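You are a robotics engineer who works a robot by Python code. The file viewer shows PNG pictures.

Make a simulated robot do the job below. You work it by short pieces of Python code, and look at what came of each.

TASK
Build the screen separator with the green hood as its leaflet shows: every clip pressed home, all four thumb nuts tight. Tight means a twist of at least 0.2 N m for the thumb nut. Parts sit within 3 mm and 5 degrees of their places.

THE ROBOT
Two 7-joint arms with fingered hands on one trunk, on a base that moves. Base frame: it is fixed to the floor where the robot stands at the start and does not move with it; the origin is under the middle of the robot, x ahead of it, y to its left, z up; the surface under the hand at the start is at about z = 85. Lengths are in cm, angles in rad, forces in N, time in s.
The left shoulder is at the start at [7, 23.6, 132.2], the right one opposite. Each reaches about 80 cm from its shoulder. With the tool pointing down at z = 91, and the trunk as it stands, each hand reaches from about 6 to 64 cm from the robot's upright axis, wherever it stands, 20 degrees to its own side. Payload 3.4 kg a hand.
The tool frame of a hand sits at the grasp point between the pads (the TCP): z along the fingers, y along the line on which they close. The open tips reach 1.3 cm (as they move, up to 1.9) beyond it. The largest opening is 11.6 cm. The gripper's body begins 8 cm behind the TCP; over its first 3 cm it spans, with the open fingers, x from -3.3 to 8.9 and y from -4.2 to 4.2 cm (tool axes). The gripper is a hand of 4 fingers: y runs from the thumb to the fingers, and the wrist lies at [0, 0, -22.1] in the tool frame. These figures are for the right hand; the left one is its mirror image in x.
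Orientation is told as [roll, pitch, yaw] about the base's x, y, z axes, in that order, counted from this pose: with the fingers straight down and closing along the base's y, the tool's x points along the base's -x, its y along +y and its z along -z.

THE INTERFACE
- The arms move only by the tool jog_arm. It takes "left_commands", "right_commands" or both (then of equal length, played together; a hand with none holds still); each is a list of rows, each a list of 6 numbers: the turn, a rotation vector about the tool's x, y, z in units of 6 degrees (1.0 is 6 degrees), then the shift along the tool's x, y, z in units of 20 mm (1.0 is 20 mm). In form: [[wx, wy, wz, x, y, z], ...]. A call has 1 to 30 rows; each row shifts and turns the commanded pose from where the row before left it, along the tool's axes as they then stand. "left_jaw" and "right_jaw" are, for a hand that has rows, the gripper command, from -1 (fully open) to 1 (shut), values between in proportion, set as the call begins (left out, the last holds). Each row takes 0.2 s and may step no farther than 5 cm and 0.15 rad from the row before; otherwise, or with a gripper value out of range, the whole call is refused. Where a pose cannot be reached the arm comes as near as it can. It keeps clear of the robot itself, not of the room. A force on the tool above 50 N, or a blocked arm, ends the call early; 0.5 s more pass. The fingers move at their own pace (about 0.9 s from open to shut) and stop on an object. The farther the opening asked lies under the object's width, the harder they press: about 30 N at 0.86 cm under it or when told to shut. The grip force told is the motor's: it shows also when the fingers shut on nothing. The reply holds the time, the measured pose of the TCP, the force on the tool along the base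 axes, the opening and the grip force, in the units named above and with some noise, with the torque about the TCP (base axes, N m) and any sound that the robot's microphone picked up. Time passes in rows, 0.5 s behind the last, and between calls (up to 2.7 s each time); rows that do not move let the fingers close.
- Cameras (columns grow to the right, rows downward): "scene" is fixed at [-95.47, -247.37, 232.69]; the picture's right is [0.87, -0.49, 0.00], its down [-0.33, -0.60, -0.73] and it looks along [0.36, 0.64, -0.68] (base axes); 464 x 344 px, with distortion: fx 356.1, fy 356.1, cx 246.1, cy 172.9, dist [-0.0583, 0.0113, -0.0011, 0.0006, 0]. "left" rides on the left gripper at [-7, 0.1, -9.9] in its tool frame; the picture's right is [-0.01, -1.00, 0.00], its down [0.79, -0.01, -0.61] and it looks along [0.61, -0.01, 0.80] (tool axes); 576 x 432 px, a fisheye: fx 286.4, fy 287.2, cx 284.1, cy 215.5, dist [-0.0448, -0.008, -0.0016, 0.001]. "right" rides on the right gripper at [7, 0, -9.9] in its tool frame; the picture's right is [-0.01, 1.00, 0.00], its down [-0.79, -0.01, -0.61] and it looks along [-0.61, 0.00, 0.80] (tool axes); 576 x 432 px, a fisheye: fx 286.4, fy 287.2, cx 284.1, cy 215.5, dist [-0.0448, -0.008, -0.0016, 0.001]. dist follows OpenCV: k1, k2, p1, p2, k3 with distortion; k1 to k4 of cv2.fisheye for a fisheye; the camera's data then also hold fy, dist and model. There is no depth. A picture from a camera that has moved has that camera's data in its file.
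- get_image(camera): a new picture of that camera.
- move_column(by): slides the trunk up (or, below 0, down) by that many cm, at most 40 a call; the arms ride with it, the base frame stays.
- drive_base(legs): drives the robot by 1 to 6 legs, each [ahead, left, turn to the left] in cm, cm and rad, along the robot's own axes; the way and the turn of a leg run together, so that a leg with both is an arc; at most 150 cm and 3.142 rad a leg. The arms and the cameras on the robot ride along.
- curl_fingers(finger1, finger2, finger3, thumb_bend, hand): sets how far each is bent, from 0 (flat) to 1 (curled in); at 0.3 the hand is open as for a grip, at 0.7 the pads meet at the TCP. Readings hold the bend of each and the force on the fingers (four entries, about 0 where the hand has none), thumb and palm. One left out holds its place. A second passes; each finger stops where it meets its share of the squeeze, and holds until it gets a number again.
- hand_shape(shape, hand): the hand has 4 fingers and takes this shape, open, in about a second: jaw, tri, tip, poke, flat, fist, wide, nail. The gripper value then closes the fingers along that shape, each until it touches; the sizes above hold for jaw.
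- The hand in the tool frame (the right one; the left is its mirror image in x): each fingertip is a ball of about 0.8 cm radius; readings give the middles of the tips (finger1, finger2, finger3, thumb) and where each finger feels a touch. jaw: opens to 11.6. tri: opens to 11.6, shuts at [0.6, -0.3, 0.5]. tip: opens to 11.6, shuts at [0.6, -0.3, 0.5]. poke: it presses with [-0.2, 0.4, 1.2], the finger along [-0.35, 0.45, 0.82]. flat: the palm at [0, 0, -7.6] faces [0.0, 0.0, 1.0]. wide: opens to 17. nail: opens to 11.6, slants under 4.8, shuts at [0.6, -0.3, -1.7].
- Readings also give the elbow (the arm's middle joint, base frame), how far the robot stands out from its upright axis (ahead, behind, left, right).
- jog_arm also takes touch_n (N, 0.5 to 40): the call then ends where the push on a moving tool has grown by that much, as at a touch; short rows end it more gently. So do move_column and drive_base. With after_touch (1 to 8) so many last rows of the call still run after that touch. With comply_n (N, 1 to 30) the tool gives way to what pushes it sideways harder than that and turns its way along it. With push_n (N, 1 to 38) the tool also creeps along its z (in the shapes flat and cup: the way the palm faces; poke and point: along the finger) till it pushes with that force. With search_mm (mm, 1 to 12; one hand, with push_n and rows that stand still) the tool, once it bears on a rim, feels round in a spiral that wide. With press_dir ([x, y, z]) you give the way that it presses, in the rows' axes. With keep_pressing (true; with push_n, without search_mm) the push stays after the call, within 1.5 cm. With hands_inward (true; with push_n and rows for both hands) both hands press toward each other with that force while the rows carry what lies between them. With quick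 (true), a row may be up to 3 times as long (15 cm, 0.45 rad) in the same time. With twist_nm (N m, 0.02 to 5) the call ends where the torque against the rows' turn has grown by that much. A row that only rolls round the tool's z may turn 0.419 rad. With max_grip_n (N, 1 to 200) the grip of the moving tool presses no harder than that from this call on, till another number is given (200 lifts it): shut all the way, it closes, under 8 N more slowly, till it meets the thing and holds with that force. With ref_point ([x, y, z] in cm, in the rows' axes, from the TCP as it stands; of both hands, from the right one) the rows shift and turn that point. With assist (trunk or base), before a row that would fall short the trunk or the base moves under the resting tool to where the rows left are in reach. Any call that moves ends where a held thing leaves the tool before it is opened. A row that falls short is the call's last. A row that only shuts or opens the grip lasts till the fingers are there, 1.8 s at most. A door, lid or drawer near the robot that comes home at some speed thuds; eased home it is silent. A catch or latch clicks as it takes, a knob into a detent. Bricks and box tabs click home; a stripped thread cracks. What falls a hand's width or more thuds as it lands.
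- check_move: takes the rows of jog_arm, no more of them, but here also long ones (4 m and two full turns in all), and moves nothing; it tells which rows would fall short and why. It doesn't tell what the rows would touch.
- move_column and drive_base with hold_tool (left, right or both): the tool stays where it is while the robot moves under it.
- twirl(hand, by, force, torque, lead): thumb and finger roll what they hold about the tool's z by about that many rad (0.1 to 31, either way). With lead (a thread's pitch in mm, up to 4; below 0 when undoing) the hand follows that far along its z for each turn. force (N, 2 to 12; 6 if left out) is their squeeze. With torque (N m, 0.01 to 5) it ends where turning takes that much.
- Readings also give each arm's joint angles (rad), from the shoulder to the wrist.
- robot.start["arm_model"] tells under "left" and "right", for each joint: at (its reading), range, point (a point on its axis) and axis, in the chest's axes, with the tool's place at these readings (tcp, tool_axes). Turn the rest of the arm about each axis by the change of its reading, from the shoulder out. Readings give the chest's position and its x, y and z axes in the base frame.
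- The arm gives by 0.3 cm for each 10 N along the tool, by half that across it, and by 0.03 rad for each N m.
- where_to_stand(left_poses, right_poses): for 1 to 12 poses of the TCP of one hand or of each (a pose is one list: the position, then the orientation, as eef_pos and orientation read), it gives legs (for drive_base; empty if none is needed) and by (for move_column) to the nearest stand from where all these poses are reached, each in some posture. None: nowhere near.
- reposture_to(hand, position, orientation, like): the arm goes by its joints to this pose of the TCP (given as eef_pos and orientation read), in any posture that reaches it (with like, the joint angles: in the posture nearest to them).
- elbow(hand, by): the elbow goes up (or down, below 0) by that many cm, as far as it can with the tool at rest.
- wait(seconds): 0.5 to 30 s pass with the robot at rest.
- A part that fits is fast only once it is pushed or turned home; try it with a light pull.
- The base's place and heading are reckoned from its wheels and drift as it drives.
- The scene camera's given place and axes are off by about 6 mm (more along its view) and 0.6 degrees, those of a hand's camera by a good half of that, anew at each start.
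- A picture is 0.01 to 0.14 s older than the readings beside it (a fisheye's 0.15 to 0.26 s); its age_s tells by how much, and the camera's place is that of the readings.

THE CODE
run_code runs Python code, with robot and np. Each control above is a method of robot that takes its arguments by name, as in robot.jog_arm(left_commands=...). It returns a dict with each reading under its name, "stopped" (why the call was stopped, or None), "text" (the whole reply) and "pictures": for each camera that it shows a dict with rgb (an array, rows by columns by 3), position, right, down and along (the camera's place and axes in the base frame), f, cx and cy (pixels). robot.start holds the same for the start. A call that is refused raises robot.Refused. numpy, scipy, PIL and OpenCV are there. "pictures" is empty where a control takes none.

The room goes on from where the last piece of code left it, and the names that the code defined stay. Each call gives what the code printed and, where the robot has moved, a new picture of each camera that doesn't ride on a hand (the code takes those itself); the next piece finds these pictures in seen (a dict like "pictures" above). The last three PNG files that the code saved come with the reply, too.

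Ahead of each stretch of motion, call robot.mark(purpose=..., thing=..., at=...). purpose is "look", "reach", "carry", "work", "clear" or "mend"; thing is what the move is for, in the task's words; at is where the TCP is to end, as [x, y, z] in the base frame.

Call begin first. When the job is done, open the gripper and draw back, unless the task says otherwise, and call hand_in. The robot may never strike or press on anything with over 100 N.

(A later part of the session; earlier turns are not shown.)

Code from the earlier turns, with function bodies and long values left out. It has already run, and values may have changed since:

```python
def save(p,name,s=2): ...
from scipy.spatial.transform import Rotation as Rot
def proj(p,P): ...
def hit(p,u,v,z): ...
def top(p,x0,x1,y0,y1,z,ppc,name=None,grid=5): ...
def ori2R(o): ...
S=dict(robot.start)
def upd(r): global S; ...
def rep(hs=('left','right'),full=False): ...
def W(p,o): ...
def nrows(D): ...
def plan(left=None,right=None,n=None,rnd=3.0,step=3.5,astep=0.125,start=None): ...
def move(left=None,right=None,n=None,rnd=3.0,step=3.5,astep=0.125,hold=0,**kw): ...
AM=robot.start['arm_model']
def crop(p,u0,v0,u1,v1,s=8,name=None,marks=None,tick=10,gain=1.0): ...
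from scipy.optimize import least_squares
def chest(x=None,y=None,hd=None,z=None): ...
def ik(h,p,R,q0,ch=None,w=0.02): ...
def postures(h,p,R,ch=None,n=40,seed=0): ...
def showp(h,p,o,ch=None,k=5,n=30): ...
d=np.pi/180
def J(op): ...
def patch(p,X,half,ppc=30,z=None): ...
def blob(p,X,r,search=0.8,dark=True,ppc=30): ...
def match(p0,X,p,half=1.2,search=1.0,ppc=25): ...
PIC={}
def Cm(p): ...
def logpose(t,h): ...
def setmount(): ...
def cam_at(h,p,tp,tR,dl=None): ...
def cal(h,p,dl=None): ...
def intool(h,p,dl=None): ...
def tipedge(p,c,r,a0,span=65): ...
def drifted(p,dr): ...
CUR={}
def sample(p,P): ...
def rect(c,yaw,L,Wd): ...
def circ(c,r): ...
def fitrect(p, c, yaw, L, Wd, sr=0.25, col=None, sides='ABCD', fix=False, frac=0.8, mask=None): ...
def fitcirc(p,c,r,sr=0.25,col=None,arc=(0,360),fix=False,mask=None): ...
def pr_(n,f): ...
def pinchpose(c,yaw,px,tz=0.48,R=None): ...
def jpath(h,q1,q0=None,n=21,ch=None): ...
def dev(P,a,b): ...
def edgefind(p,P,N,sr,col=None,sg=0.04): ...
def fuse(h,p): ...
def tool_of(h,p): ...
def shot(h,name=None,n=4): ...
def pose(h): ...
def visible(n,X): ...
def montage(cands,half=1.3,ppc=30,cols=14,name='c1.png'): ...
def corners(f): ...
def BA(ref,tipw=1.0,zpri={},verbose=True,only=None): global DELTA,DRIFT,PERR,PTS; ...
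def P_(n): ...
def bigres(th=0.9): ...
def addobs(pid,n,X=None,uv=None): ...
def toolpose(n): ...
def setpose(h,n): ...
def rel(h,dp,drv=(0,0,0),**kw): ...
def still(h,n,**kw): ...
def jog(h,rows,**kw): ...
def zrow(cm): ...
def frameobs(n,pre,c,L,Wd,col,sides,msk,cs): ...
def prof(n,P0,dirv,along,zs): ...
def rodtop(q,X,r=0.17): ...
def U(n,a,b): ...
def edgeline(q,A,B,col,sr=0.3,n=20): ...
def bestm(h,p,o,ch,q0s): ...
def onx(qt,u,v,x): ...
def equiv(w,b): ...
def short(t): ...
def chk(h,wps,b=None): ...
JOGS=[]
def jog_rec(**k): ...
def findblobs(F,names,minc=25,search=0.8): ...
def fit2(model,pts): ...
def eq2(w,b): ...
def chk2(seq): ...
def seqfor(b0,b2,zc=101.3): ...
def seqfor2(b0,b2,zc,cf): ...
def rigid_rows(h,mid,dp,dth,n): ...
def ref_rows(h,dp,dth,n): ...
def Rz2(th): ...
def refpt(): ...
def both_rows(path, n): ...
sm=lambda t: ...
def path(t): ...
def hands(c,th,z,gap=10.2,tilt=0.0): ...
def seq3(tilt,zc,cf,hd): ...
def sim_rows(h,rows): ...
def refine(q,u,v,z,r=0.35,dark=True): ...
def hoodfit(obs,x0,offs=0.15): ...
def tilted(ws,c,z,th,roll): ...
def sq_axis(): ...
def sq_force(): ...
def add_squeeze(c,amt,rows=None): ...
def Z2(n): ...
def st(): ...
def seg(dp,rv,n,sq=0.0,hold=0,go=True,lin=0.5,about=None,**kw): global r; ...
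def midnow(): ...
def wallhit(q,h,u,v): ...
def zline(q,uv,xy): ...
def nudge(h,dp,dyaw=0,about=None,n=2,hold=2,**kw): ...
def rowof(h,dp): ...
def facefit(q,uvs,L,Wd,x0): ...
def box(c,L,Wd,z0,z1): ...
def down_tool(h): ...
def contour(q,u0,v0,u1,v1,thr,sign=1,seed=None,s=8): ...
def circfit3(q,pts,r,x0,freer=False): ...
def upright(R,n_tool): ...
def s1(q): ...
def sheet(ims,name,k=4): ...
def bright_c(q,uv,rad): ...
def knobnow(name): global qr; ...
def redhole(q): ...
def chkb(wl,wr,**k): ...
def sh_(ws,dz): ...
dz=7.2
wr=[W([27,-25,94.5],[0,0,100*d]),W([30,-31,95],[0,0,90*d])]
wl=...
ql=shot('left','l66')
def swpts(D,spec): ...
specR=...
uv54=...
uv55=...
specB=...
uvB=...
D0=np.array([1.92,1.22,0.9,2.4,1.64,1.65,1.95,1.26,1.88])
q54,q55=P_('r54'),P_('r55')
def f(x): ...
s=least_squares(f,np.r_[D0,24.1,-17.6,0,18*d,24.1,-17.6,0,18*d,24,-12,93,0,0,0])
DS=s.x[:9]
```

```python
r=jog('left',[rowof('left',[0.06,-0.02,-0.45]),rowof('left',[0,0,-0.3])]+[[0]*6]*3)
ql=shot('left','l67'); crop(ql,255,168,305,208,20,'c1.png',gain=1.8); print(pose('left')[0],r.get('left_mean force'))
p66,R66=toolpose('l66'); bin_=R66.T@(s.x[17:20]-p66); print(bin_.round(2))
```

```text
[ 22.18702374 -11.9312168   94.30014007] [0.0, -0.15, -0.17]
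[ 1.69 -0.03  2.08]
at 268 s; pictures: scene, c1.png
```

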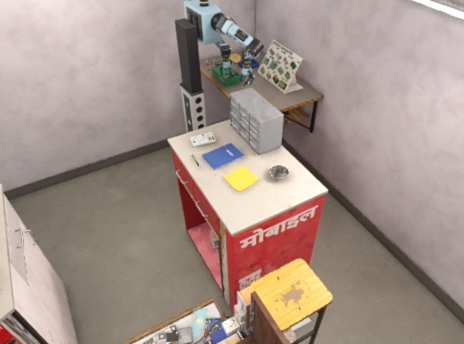

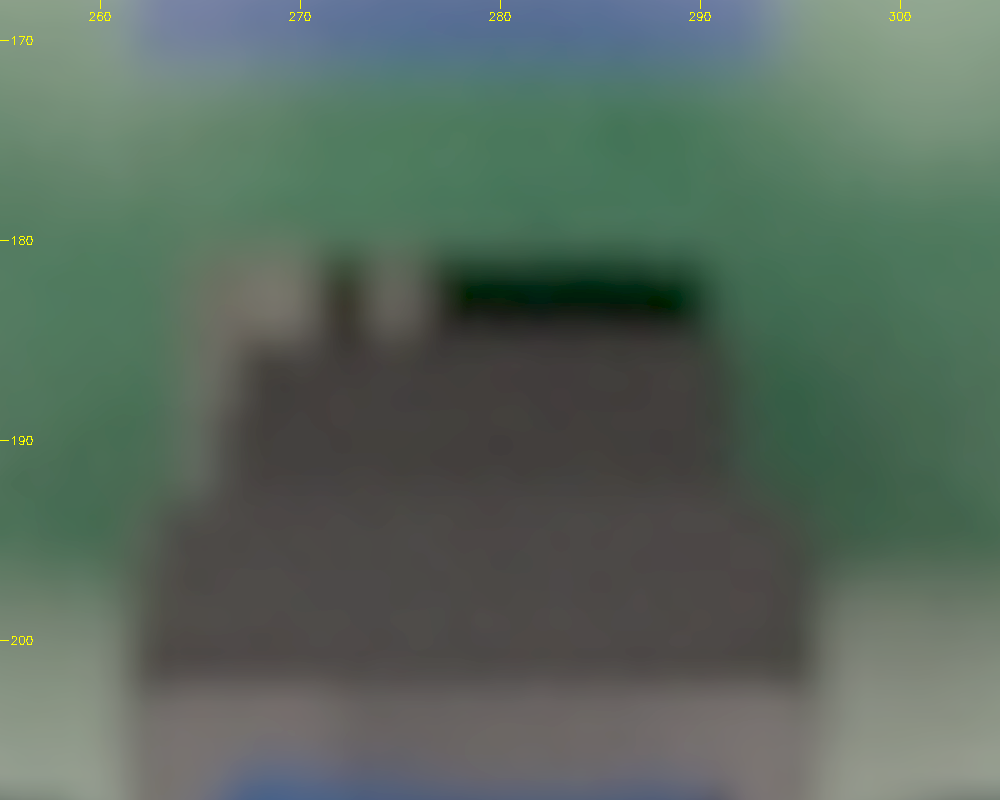

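```python
pt,Rt=pose('left'); zb=pt[2]-2.08-0.02
hn=np.mean([hit(ql,*uv,91.98) for uv in ((264.2,181),(290.4,181))],0); bn=np.mean([hit(ql,*uv,zb) for uv in ((267.3,184.7),(291.3,184.7))],0); print(hn.round(2),bn.round(2))
dp=hn+[0.05,0,0]-bn; dp[2]=0; print(dp)
rows=[rowof('left',dp*1.0+[0,0,-0.03]),[0]*6]+[rowof('left',[0,0,-0.1])]*2+[rowof('left',[0,0,-0.15])]*4
r=jog('left',rows,touch_n=2.5); rep(['left'])
ql=shot('left','l68'); crop(ql,250,168,310,250,12,'c1.png',gain=1.8); print(pose('left')[0])
```

```text
[ 22.81 -12.    91.98] [ 22.89 -11.9   92.2 ]
[-0.03355196 -0.10528133  0.        ]
t 270.1 stopped: stopped in row 6 (left hand): the force on the tool changed by as much as was asked; the commanded pose now lies on the row's line, as far along as the tool got base [4.13, -7.31, 0.06] chest z 143.06 out [30.7, 26.3, 30.2, 55.3]
left [22.42, -12.05, 94.14] [-0.001, 0.001, -3.136] F [-0.3, -0.1, 0.6] M [-0.01, -0.01, 0.01] open 7.86 grip 8.9 
   q [0.604, 0.134, -1.763, 1.778, 0.562, -1.527, 0.147] elb [24.56, 18.47, 120.31] ff [0.0, 8.5, 8.3, 0.1, 0.0, 0.1]
  > left_touch: [-, [1.91, 0.82, 0.35], [1.96, -0.82, 0.42], -]
  > right_touch: [-, [-1.88, 1.28, 0.43], [-1.91, -1.06, 0.41], -]
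  > left joints allow a turn about the tool's z of: [3.665, -3.665]
  > stops so far: 3, the hardest at 53 N
  > stopped in row 6 (left hand): the force on the tool changed by as much as was asked; the commanded pose now lies on the row's line, as far along as the tool got
[ 22.30820492 -12.06452077  94.07252955]
at 270 s; pictures: scene, c1.png
```

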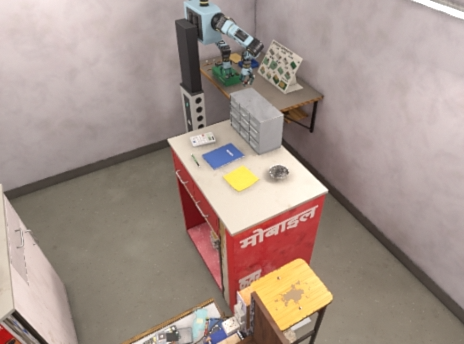

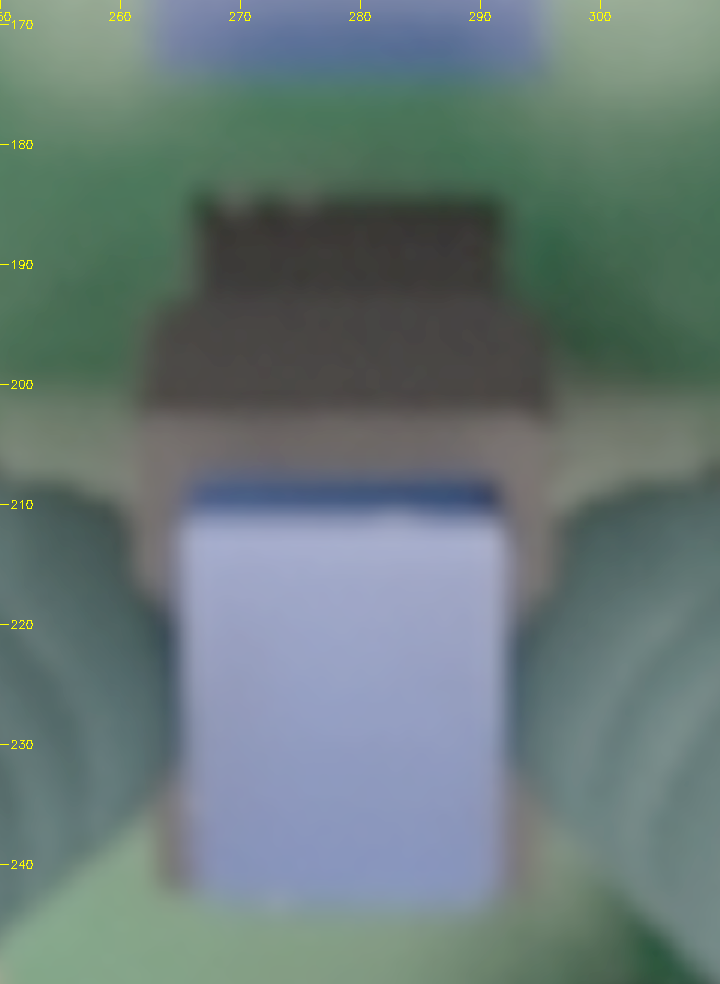

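```python
robot.mark(purpose='work',thing='blue switch',at=[22.2,-12.05,93.5])
rows=[[0]*6,rowof('left',[-0.05,-0.02,0]),rowof('left',[-0.05,-0.02,0]),rowof('left',[-0.05,0,0]),[0]*6,[0]*6,rowof('left',[0.04,0,0]),[0]*6,[0]*6]
r=jog('left',rows,push_n=3); rep(['left']); print(r.get('left_mean force'))
ql=shot('left','l69'); crop(ql,250,168,310,250,12,'c1.png',gain=1.8); print(pose('left')[0])
```

```text
t 272.1 stopped: None base [4.13, -7.31, 0.06] chest z 143.09 out [30.6, 26.3, 30.2, 55.2]
left [22.05, -12.09, 94.12] [-0.002, 0.002, -3.136] F [-0.2, 1.0, 2.6] M [0.01, -0.05, 0.02] open 7.86 grip 9.2 
   q [0.6, 0.129, -1.765, 1.773, 0.56, -1.525, 0.147] elb [24.65, 18.41, 120.32] ff [0.1, 7.9, 9.0, 0.0, 0.0, 0.0]
  > left_touch: [-, [1.93, 0.67, 0.42], [1.87, -0.85, 0.38], -]
  > right_touch: [-, [-1.91, 1.26, 0.42], [-1.93, -1.08, 0.34], -]
  > left joints allow a turn about the tool's z of: [3.665, -3.665]
  > stops so far: 3, the hardest at 53 N
[-1.33, 1.39, 3.01]
[ 22.06646986 -12.05879915  94.01698783]
at 272 s; pictures: scene, c1.png
```

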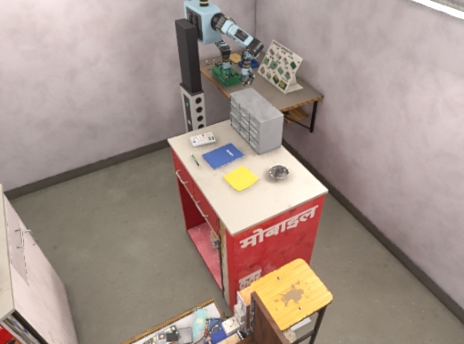

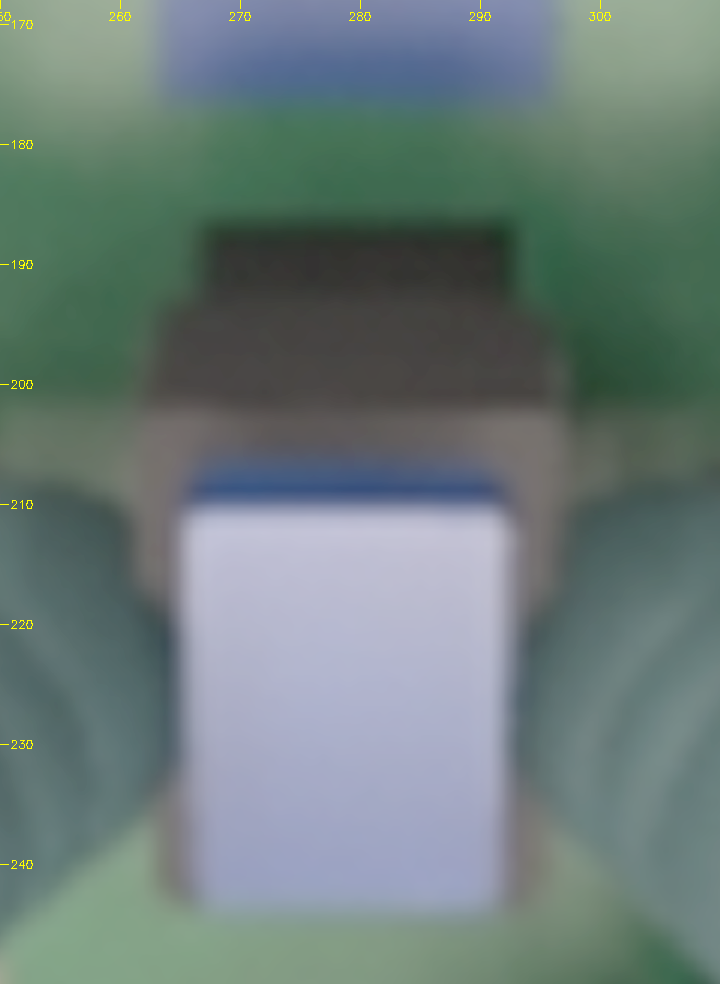

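```python
rows=[rowof('left',[-0.02,0.04,0]),rowof('left',[-0.02,0.03,0])]+[[0]*6]*6
r=jog('left',rows,push_n=6); rep(['left']); print(r.get('left_mean force'))
ql=shot('left','l70'); crop(ql,250,168,310,250,12,'c1.png',gain=1.8); print(pose('left')[0])
```

```text
t 274.1 stopped: None base [4.13, -7.31, 0.06] chest z 143.03 out [30.6, 26.3, 30.2, 55.3]
left [22.14, -12.02, 93.76] [-0.001, 0.002, -3.137] F [0.3, -0.9, 1.5] M [-0.02, -0.05, -0.03] open 7.86 grip 8.7 
   q [0.597, 0.133, -1.768, 1.766, 0.555, -1.517, 0.145] elb [24.53, 18.32, 120.16] ff [0.0, 8.8, 8.1, 0.1, 0.0, 0.1]
  > left_touch: [-, [1.87, 0.84, 0.41], [1.86, -0.77, 0.42], -]
  > right_touch: [-, [-1.9, 1.29, 0.4], [-1.9, -1.12, 0.41], -]
  > left joints allow a turn about the tool's z of: [3.665, -3.665]
  > stops so far: 3, the hardest at 53 N
[0.34, -0.31, 2.61]
[ 22.0937322  -12.00577531  93.6634971 ]
at 274 s; pictures: scene, c1.png
```

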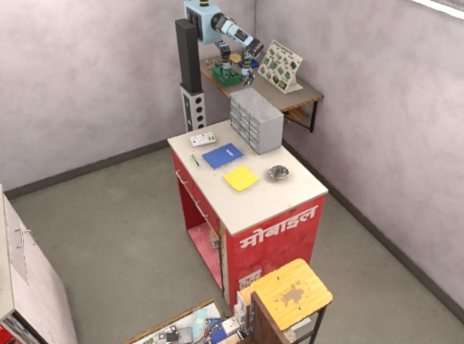

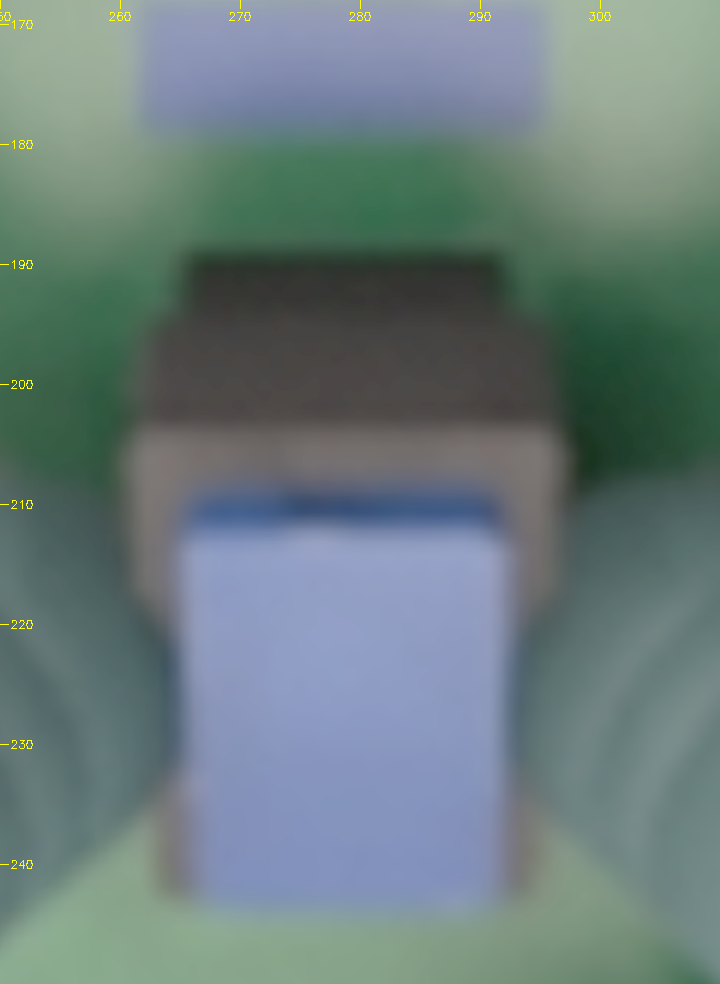

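```python
rows=[rowof('left',[0,0,0.05]),rowof('left',[-0.05,0.03,0.8]),rowof('left',[0,0,0.95])]
r=jog('left',rows,left_jaw=J(2.9)); rep(['left'])
ql=shot('left','l71'); crop(ql,240,150,320,245,9,'c1.png',gain=1.8); print(pose('left')[0])
```

```text
t 276.0 stopped: None base [4.13, -7.31, 0.06] chest z 143.03 out [30.6, 26.3, 30.2, 55.3]
left [22.15, -11.92, 95.43] [-0.001, 0.001, -3.136] F [0.4, -0.8, 0.1] M [0.0, 0.02, -0.01] open 2.84 grip 0.1 
   q [0.611, 0.138, -1.751, 1.822, 0.572, -1.567, 0.157] elb [24.84, 18.33, 120.01] ff [0.0, 0.2, 0.1, 0.0, 0.0, 0.0]
  > right_touch: [-, [-1.82, 1.32, 0.41], [-1.84, -1.05, 0.35], -]
  > left joints allow a turn about the tool's z of: [3.665, -3.665]
  > stops so far: 3, the hardest at 53 N
[ 22.14368566 -11.93750661  95.40357858]
at 276 s; pictures: scene, c1.png
```

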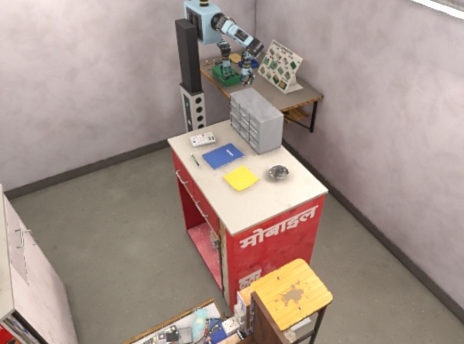

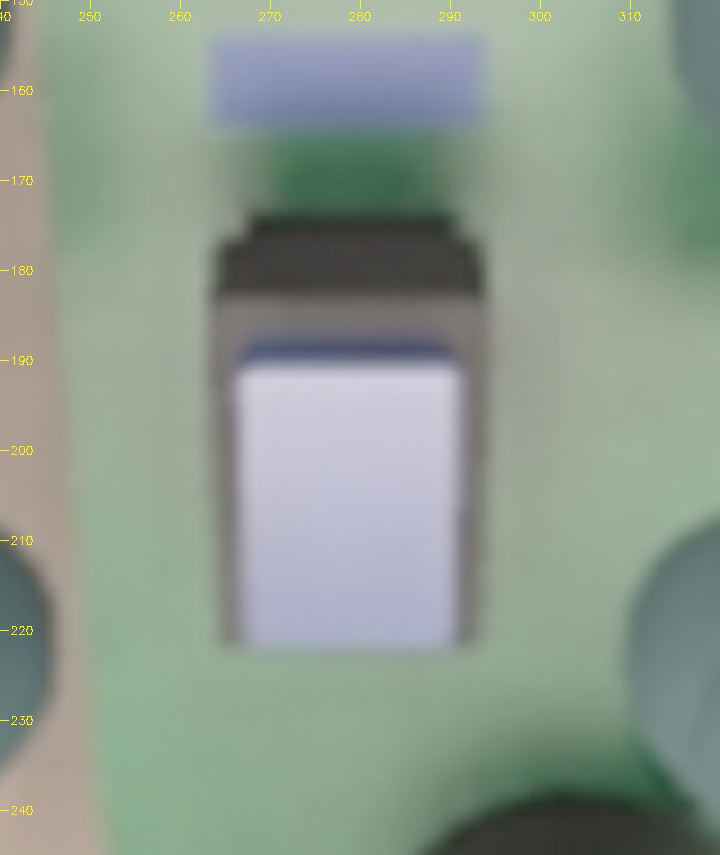

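```python
r=jog('left',[[0]*6]*11,left_jaw=1.0,push_n=20); rep(['left']); print(r.get('left_mean force'),r.get('heard'),S['left_fingertips'])
ql=shot('left','l72'); print(pose('left')[0]); save(ql,'l.png',2)
```

```text
t 279.1 stopped: None base [4.13, -7.31, 0.06] chest z 142.96 out [30.6, 26.3, 30.3, 55.2]
left [22.13, -11.95, 94.36] [-0.002, 0.013, -3.134] F [0.9, 2.5, 18.0] M [0.07, -0.31, 0.05] open 0.03 grip 29.9 
   q [0.599, 0.131, -1.763, 1.785, 0.548, -1.538, 0.154] elb [24.73, 18.31, 119.86] ff [0.0, 0.0, 0.0, 0.0, 0.1, 0.0]
  > right_touch: [-, [-1.87, 1.31, 0.44], [-1.9, -1.15, 0.47], -]
  > left joints allow a turn about the tool's z of: [3.665, -3.665]
  > heard: snap
  > stops so far: 3, the hardest at 53 N
[0.1, 2.04, 11.44] snap [[-1.92, 0.51, 0.5], [1.9, 0.71, 0.37], [1.95, -0.19, 0.3], [-1.87, -0.44, 0.33]]
[ 22.09033648 -12.00549348  94.33336336]
at 279 s; pictures: scene, l.png
```

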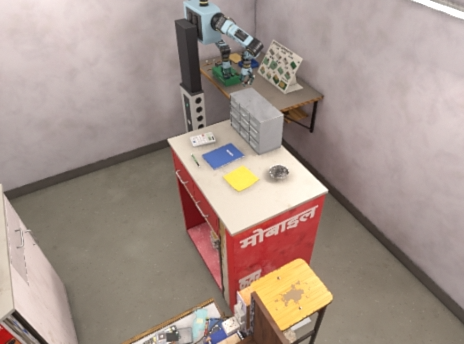

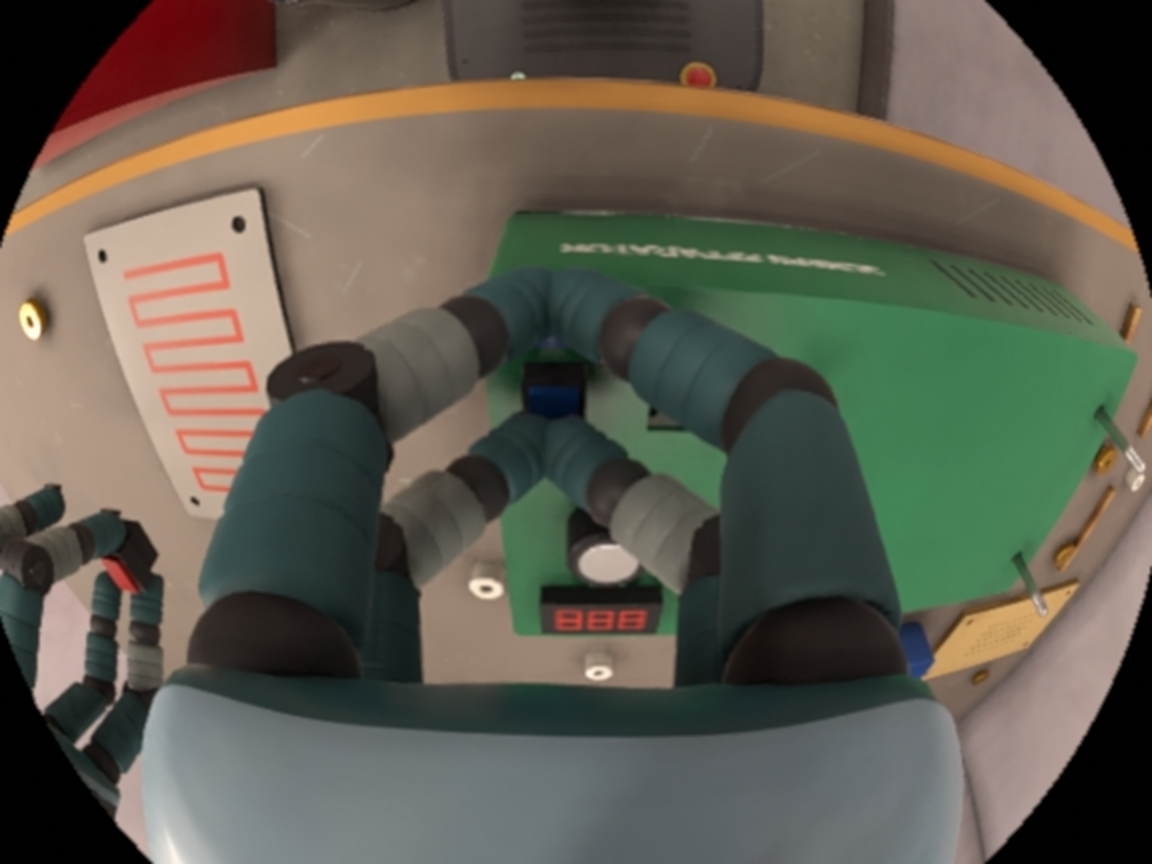

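```python
for n in PIC:
    q=P_(n); X=np.array([31,32,85.5]); v=X-q['position']; dist=np.linalg.norm(v); uv=proj(q,X[None])[0]
    if 10<uv[0]<566 and 10<uv[1]<340 and dist<36: print(n,PIC[n][1],uv.round(0),round(dist),q['position'].round(0),end='; ')
```

```text
at 279 s; pictures: none, as the robot has not moved
```

```python
L=[]
for n in PIC:
    q=P_(n); X=np.array([31,32,85.5]); v=X-q['position']; dist=np.linalg.norm(v); uv=proj(q,X[None])[0]
    if 10<uv[0]<566 and 10<uv[1]<370 and dist<50 and np.hypot(uv[0]-284,uv[1]-215)<300: L.append((round(dist),n,PIC[n][1],uv.round(0).tolist(),q['position'].round(0).tolist()))
for l in sorted(L)[:30]: print(l)
top(P_('r23'),15,55,15,48,85.05,26,'t1.png',grid=2); top(P_('l53'),15,55,15,48,85.05,26,'t2.png',grid=2);
```

```text
(36, 'l39', 2, [255.0, 362.0], [28.0, -1.0, 100.0])
(36, 'r26', 6, [381.0, 352.0], [43.0, 1.0, 99.0])
(37, 'l38', 2, [260.0, 345.0], [28.0, -1.0, 102.0])
(40, 'r24', 6, [23.0, 206.0], [45.0, -1.0, 104.0])
(41, 'l0', 0, [230.0, 235.0], [58.0, 24.0, 116.0])
(41, 'l32', 2, [258.0, 354.0], [28.0, -5.0, 102.0])
(42, 'l60', 6, [32.0, 64.0], [26.0, -0.0, 112.0])
(44, 'r23', 6, [55.0, 185.0], [47.0, -0.0, 110.0])
(46, 'l1', 1, [190.0, 252.0], [62.0, 17.0, 116.0])
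(48, 'l9', 2, [390.0, 295.0], [46.0, -6.0, 112.0])
(49, 'l27', 2, [362.0, 362.0], [44.0, -11.0, 103.0])
(49, 'l8', 2, [559.0, 138.0], [70.0, 17.0, 112.0])
at 279 s; pictures: t1.png, t2.png
```

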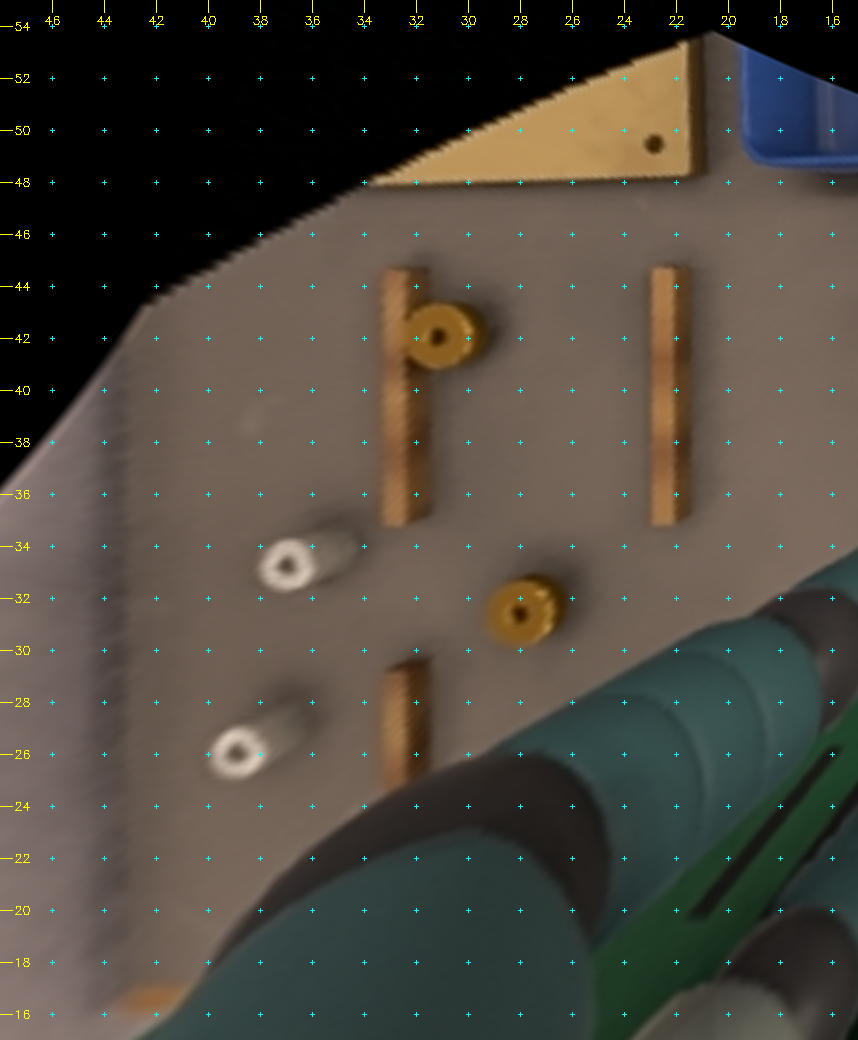

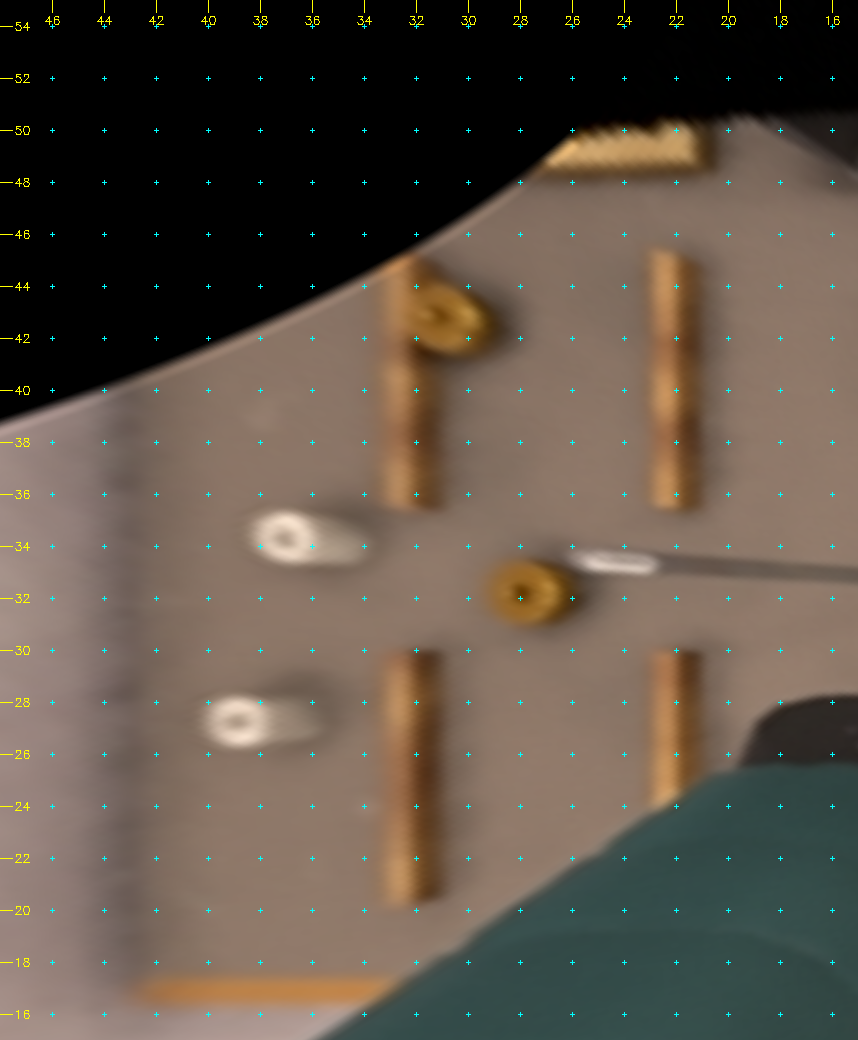

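```python
pt,Rt=pose('left'); CUR['left']=(pt+np.array([0,-0.05,-0.5]),ori2R([0,0,-3.136]),S['time'])
robot.mark(purpose='clear',thing='blue switch',at=[22.3,-11.5,96.5])
r=move(left=[W([22.3,-11.8,96.2],[0,0,-179.7*d])],n=1)
robot.mark(purpose='carry',thing='red switch',at=[24.0,-10.55,93.3])
wl=[W([24,-5,98.7],[0,0,-175*d]),W([29,14,98.7],[0,0,-150*d]),W([31.5,24,95],[0,0,-135*d])]
wr=[W([27,-24,96.2],[0,0,90*d]),pinchpose([24.0,-8.7,95.8],90.3*d,-1.9,0.45),pinchpose([24.0,-8.7,93.8],90.3*d,-1.9,0.45)]
print(chkb(wl,wr))
c=plan(left=wl,right=wr,rnd=1.5,step=3.0); N=len(c['left_commands'])
A=sim_rows('left',c['left_commands']);B=sim_rows('right',c['right_commands']); print(np.linalg.norm(A-B,axis=1).round(0))
r=move(left=wl,right=wr,rnd=1.5,step=3.0,hold=3,left_jaw=J(2.9)); rep()
qr=shot('right','r57'); ql=shot('left','l73'); save(qr,'r.png',2); save(ql,'l.png',2); crop(qr,240,170,320,260,10,'c1.png',gain=1.8); print(pose('right')[0])
```

```text
(13, 'every row is in reach')
[21. 22. 23. 23. 24. 26. 27. 28. 29. 30. 31. 32. 34. 35.]
t 282.5 stopped: stopped in row 11 (left hand): the arm was blocked (forearm on something outside); the commanded pose is now the measured one base [4.13, -7.31, 0.06] chest z 143.05 out [30.9, 26.3, 52.0, 46.3]
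left [28.84, 12.24, 98.71] [0.003, -0.006, -2.664] F [-0.2, 0.5, 1.1] M [-0.01, -0.01, -0.03] open 2.92 grip 0.0 
   q [0.665, 1.049, -1.532, 2.276, 0.73, -1.318, 0.178] elb [18.34, 39.59, 130.4] ff [0.0, 0.0, 0.0, 0.1, 0.0, 0.1]
right [25.32, -16.12, 96.24] [0.0, -0.003, 1.572] F [-1.1, 0.3, 0.5] M [0.02, -0.01, -0.02] open 3.86 grip 9.8 
   q [0.738, 0.723, -1.798, 2.204, -2.553, 1.388, 1.714] elb [28.1, -45.99, 126.03] ff [0.0, 9.2, 9.3, 0.0, 0.0, 0.0]
  > right_touch: [-, [-1.9, 1.34, 0.44], [-1.84, -1.13, 0.44], -]
  > left joints allow a turn about the tool's z of: [3.665, -4.014]
  > right joints allow a turn about the tool's z of: [1.745, -5.411]
  > the left forearm leant on something, up to 30 N
  > stops so far: 4, the hardest at 53 N
  > stopped in row 11 (left hand): the arm was blocked (forearm on something outside); the commanded pose is now the measured one
[ 25.3482927  -16.24592903  96.17988735]
at 282 s; pictures: scene, r.png, l.png, c1.png
```

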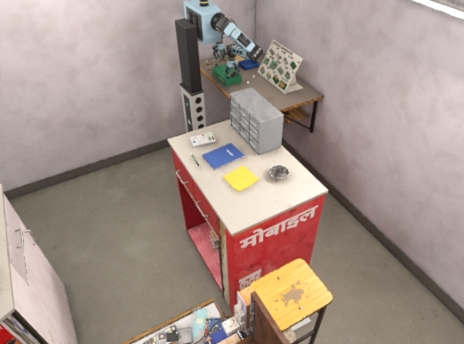

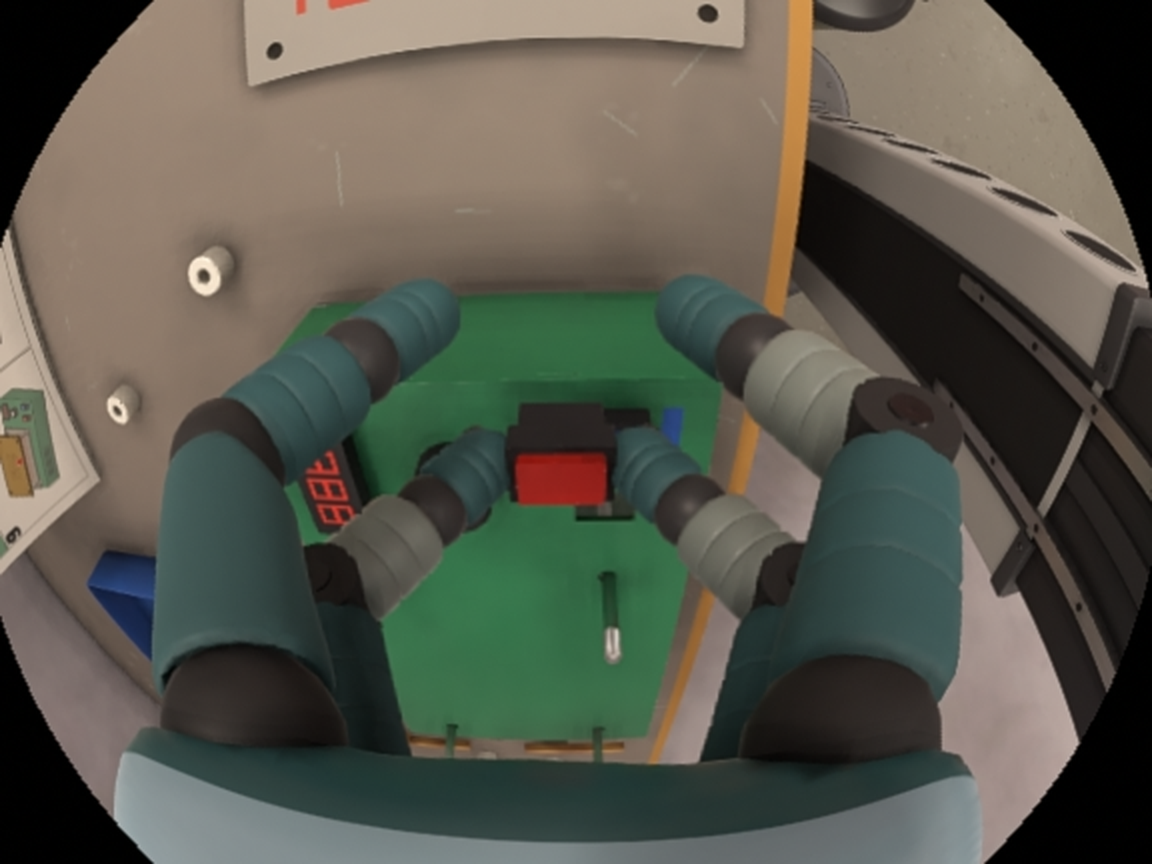

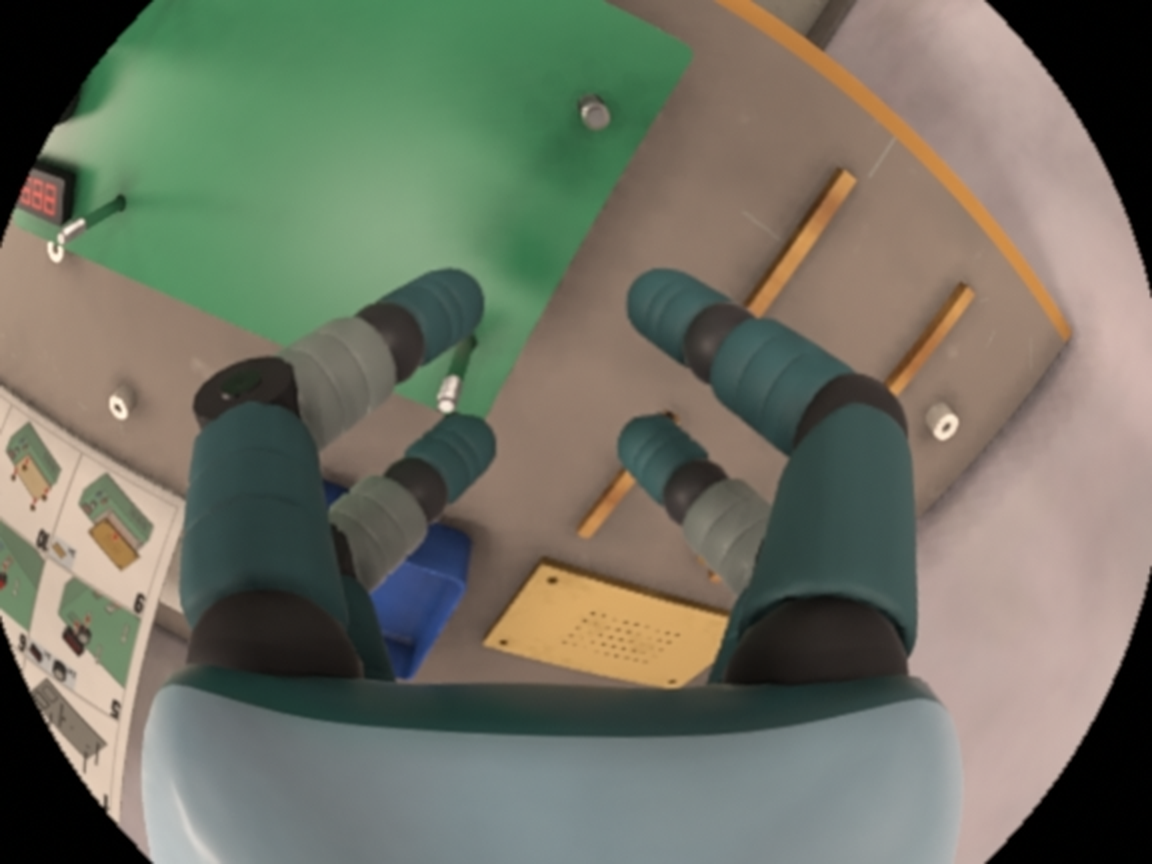

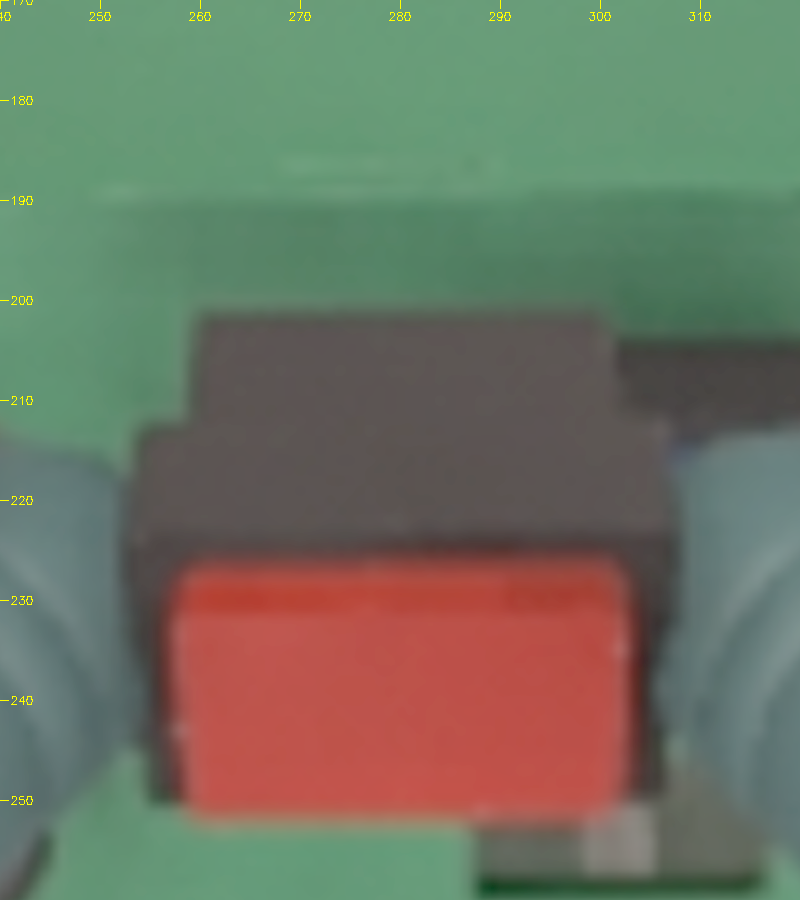

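```python
print(JOGS[-1][0].keys() if isinstance(JOGS[-1][0],dict) else JOGS[-1][0]); print(JOGS[-1][1] if not isinstance(JOGS[-1][1],dict) else JOGS[-1][1].keys())
def jac(h,q):
    m=AM[h]; T=np.eye(4); ax=[];pts=[]
    for i in range(7):
        a=np.array(m['axis'][i]);a=a/np.linalg.norm(a);pt=np.array(m['point'][i]); ax.append(T[:3,:3]@a); pts.append(T[:3,:3]@pt+T[:3,3])
        Rm=Rot.from_rotvec(a*(q[i]-m['at'][i])).as_matrix(); A=np.eye(4);A[:3,:3]=Rm;A[:3,3]=pt-Rm@pt; T=T@A
    p=T[:3,:3]@np.array(m['tcp'])+T[:3,3]; R=T[:3,:3]@np.array(m['tool_axes']).T
    Jm=np.array([np.r_[np.cross(a,p-pt)/100,a] for a,pt in zip(ax,pts)]).T
    return p,R,Jm,pts
def simq(h,q,rows,k=0.0,qp=None,Wt=None,sub=2):
    q=np.array(q,float); p,R,_,_=jac(h,q); Q=[q.copy()]; Wi=np.eye(7) if Wt is None else np.diag(1/np.array(Wt))
    for r_ in rows:
        for s_ in range(sub):
            p=p+R@np.array(r_[3:])*2/sub; R=R@Rot.from_rotvec(np.array(r_[:3])*np.radians(6)/sub).as_matrix()
            for it in range(3):
                pp,RR,Jm,_=jac(h,q); e=np.r_[(p-pp)/100,Rot.from_matrix(R@RR.T).as_rotvec()]
                Jp=Wi@Jm.T@np.linalg.inv(Jm@Wi@Jm.T+1e-6*np.eye(6)); dq=Jp@e
                if k and it==0: dq+=(np.eye(7)-Jp@Jm)@(k*(qp-q))
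                q=q+dq
        Q.append(q.copy())
    return np.array(Q)
for j in JOGS[-40:]:
    k_,q0,q1=j[0],j[1],j[2]
    for h in ('left','right'):
        rows=k_.get(h+'_commands')
        if rows and np.abs(np.array(q1[h])-q0[h]).max()>0.3:
            Q=simq(h,q0[h],rows); e1=jac(h,np.array(q1[h]))[3][3]; 
            i=int(np.argmin([np.linalg.norm(jac(h,q)[0]-jac(h,np.array(q1[h]))[0]) for q in Q[::-1]])); qq=Q[::-1][i]
            print(h,len(rows),i,'dq',np.round(np.array(q1[h])-q0[h],2),'err',np.round(np.array(q1[h])-qq,2),'elb err',np.round(e1-jac(h,qq)[3][3],1))
```

```text
dict_keys(['left', 'right'])
dict_keys(['left_commands', 'right_commands', 'left_jaw'])
at 282 s; pictures: none, as the robot has not moved
```

```python
CASES=[]
for j in JOGS:
    q0,k_,q1=j[0],j[1],j[2]
    for h in ('left','right'):
        rows=k_.get(h+'_commands')
        if rows and np.abs(np.array(q1[h])-q0[h]).max()>0.25 and not k_.get('push_n'):
            Q=simq(h,q0[h],rows); p1,_,_,P1=jac(h,np.array(q1[h]))
            D=[np.linalg.norm(jac(h,q)[0]-p1) for q in Q]; i=len(Q)-1 if D[-1]<0.8 else int(np.argmin(D)); qq=Q[i]
            CASES.append((h,q0[h],rows[:i],q1[h]))
            print(h,len(rows),i,'dq',np.round(np.array(q1[h])-q0[h],2),'err',np.round(np.array(q1[h])-qq,2),'elb err',np.round(P1[3]-jac(h,qq)[3][3],1))
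```

```text
Traceback (most recent call last):
  File "code194", line 6, in <module>
    if rows and np.abs(np.array(q1[h])-q0[h]).max()>0.25 and not k_.get('push_n'):
                       ~~~~~~~~~~~~~~~^~~~~~
ValueError: setting an array element with a sequence. The requested array has an inhomogeneous shape after 1 dimensions. The detected shape was (3,) + inhomogeneous part.
at 282 s; pictures: none, as the robot has not moved
```

```python
print(JOGS[-1][0]); print(JOGS[-2][2])
```

```text
{'left': ([0.616, 0.148, -1.737, 1.852, 0.578, -1.587, 0.157], [4.28, -7.45, 142.96], [[0.9983, 0.0585, -0.0013], [-0.0585, 0.9983, 0.001], [0.0014, -0.0009, 1.0]]), 'right': ([0.845, 1.223, -1.838, 2.211, -2.435, 1.042, 1.33], [4.28, -7.45, 142.96], [[0.9983, 0.0585, -0.0013], [-0.0585, 0.9983, 0.001], [0.0014, -0.0009, 1.0]])}
{'left': [0.616, 0.148, -1.737, 1.852, 0.578, -1.587, 0.157], 'right': [0.845, 1.223, -1.838, 2.211, -2.435, 1.042, 1.33]}
at 282 s; pictures: none, as the robot has not moved
```

```python
CASES=[]
for j in JOGS:
    k_,q1=j[1],j[2]
    for h in ('left','right'):
        rows=k_.get(h+'_commands'); q0=np.array(j[0][h][0])
        if rows and np.abs(np.array(q1[h])-q0).max()>0.25 and not k_.get('push_n') and not k_.get('ref_point'):
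            Q=simq(h,q0,rows); p1,_,_,P1=jac(h,np.array(q1[h]))
            D=[np.linalg.norm(jac(h,q)[0]-p1) for q in Q]; i=len(Q)-1 if D[-1]<0.8 else int(np.argmin(D)); qq=Q[i]
            CASES.append((h,q0,rows[:i],np.array(q1[h])))
            print(h,len(rows),i,'dq',np.round(np.array(q1[h])-q0,2),'err',np.round(np.array(q1[h])-qq,2),'elb err',np.round(P1[3]-jac(h,qq)[3][3],1))
```

```text
right 8 8 dq [-0.34 -0.18 -0.17 -0.53 -0.3  -0.44 -0.28] err [-0.02 -0.    0.03  0.01 -0.02  0.01  0.  ] elb err [-0.2  0.  -0.4]
right 16 16 dq [ 0.01  0.1   0.07 -0.15  0.16  0.06 -1.88] err [-0.05  0.01  0.05  0.01 -0.01  0.01 -0.  ] elb err [-0.2 -0.  -0.1]
left 18 18 dq [-0.38 -0.57  0.07  0.25 -0.55 -0.17  2.61] err [-0.04  0.03  0.02  0.08 -0.02 -0.02  0.  ] elb err [-0.7  0.8 -0.9]
left 14 14 dq [ 0.52 -0.28 -0.02 -0.58  0.31  0.11 -0.73] err [-0.   -0.02  0.03 -0.05  0.03 -0.01 -0.04] elb err [ 0.1 -0.6  0. ]
right 14 14 dq [ 0.05  0.55  0.22 -0.37  0.25 -0.14 -0.22] err [ 0.01  0.05 -0.01  0.11 -0.03 -0.01  0.07] elb err [-0.5 -1.3  0.6]
right 15 15 dq [ 0.03 -0.32  0.13 -0.38 -0.03  0.08  1.45] err [ 0.06  0.   -0.11  0.    0.13 -0.04  0.03] elb err [ 0.7 -0.   0.9]
right 14 14 dq [ 0.06  0.91 -0.05  1.38 -0.15  0.22  0.44] err [-0.01 -0.01  0.   -0.   -0.01  0.    0.01] elb err [-0.   0.2 -0.3]
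right 12 12 dq [-0.01  0.67  0.05 -0.28  0.22 -0.57 -0.89] err [-0.01 -0.01  0.02 -0.02  0.01  0.   -0.02] elb err [ 0.1  0.1 -0.1]
right 14 14 dq [-0.05 -0.5  -0.05  0.6  -0.42  0.61  1.  ] err [-0.   -0.01 -0.   -0.01  0.    0.01  0.  ] elb err [ 0.1  0.4 -0.2]
right 11 11 dq [-0.08  0.23 -0.23  0.02 -0.25 -0.24 -0.33] err [-0.01  0.01  0.    0.   -0.    0.   -0.01] elb err [-0.2 -0.1 -0. ]
left 28 28 dq [ 0.94 -0.2  -0.6  -0.44  0.75  0.26 -2.5 ] err [-0.02  0.02  0.03  0.01 -0.02 -0.01 -0.03] elb err [-0.5  0.5 -0.3]
right 28 28 dq [ 0.05  0.43  0.08  0.02  0.15 -0.23 -0.08] err [-0.03 -0.    0.03 -0.    0.01  0.01 -0.01] elb err [-0.2  0.  -0.2]
left 17 9 dq [0.05 0.9  0.21 0.42 0.15 0.27 0.02] err [ 0.   -0.02  0.01 -0.02  0.01 -0.01 -0.02] elb err [ 0.3 -0.4 -0.4]
right 17 9 dq [-0.11 -0.5   0.04 -0.01 -0.12  0.35  0.38] err [-0.01  0.01  0.01  0.   -0.01 -0.01 -0.01] elb err [-0.3 -0.3 -0. ]
at 282 s; pictures: none, as the robot has not moved
```

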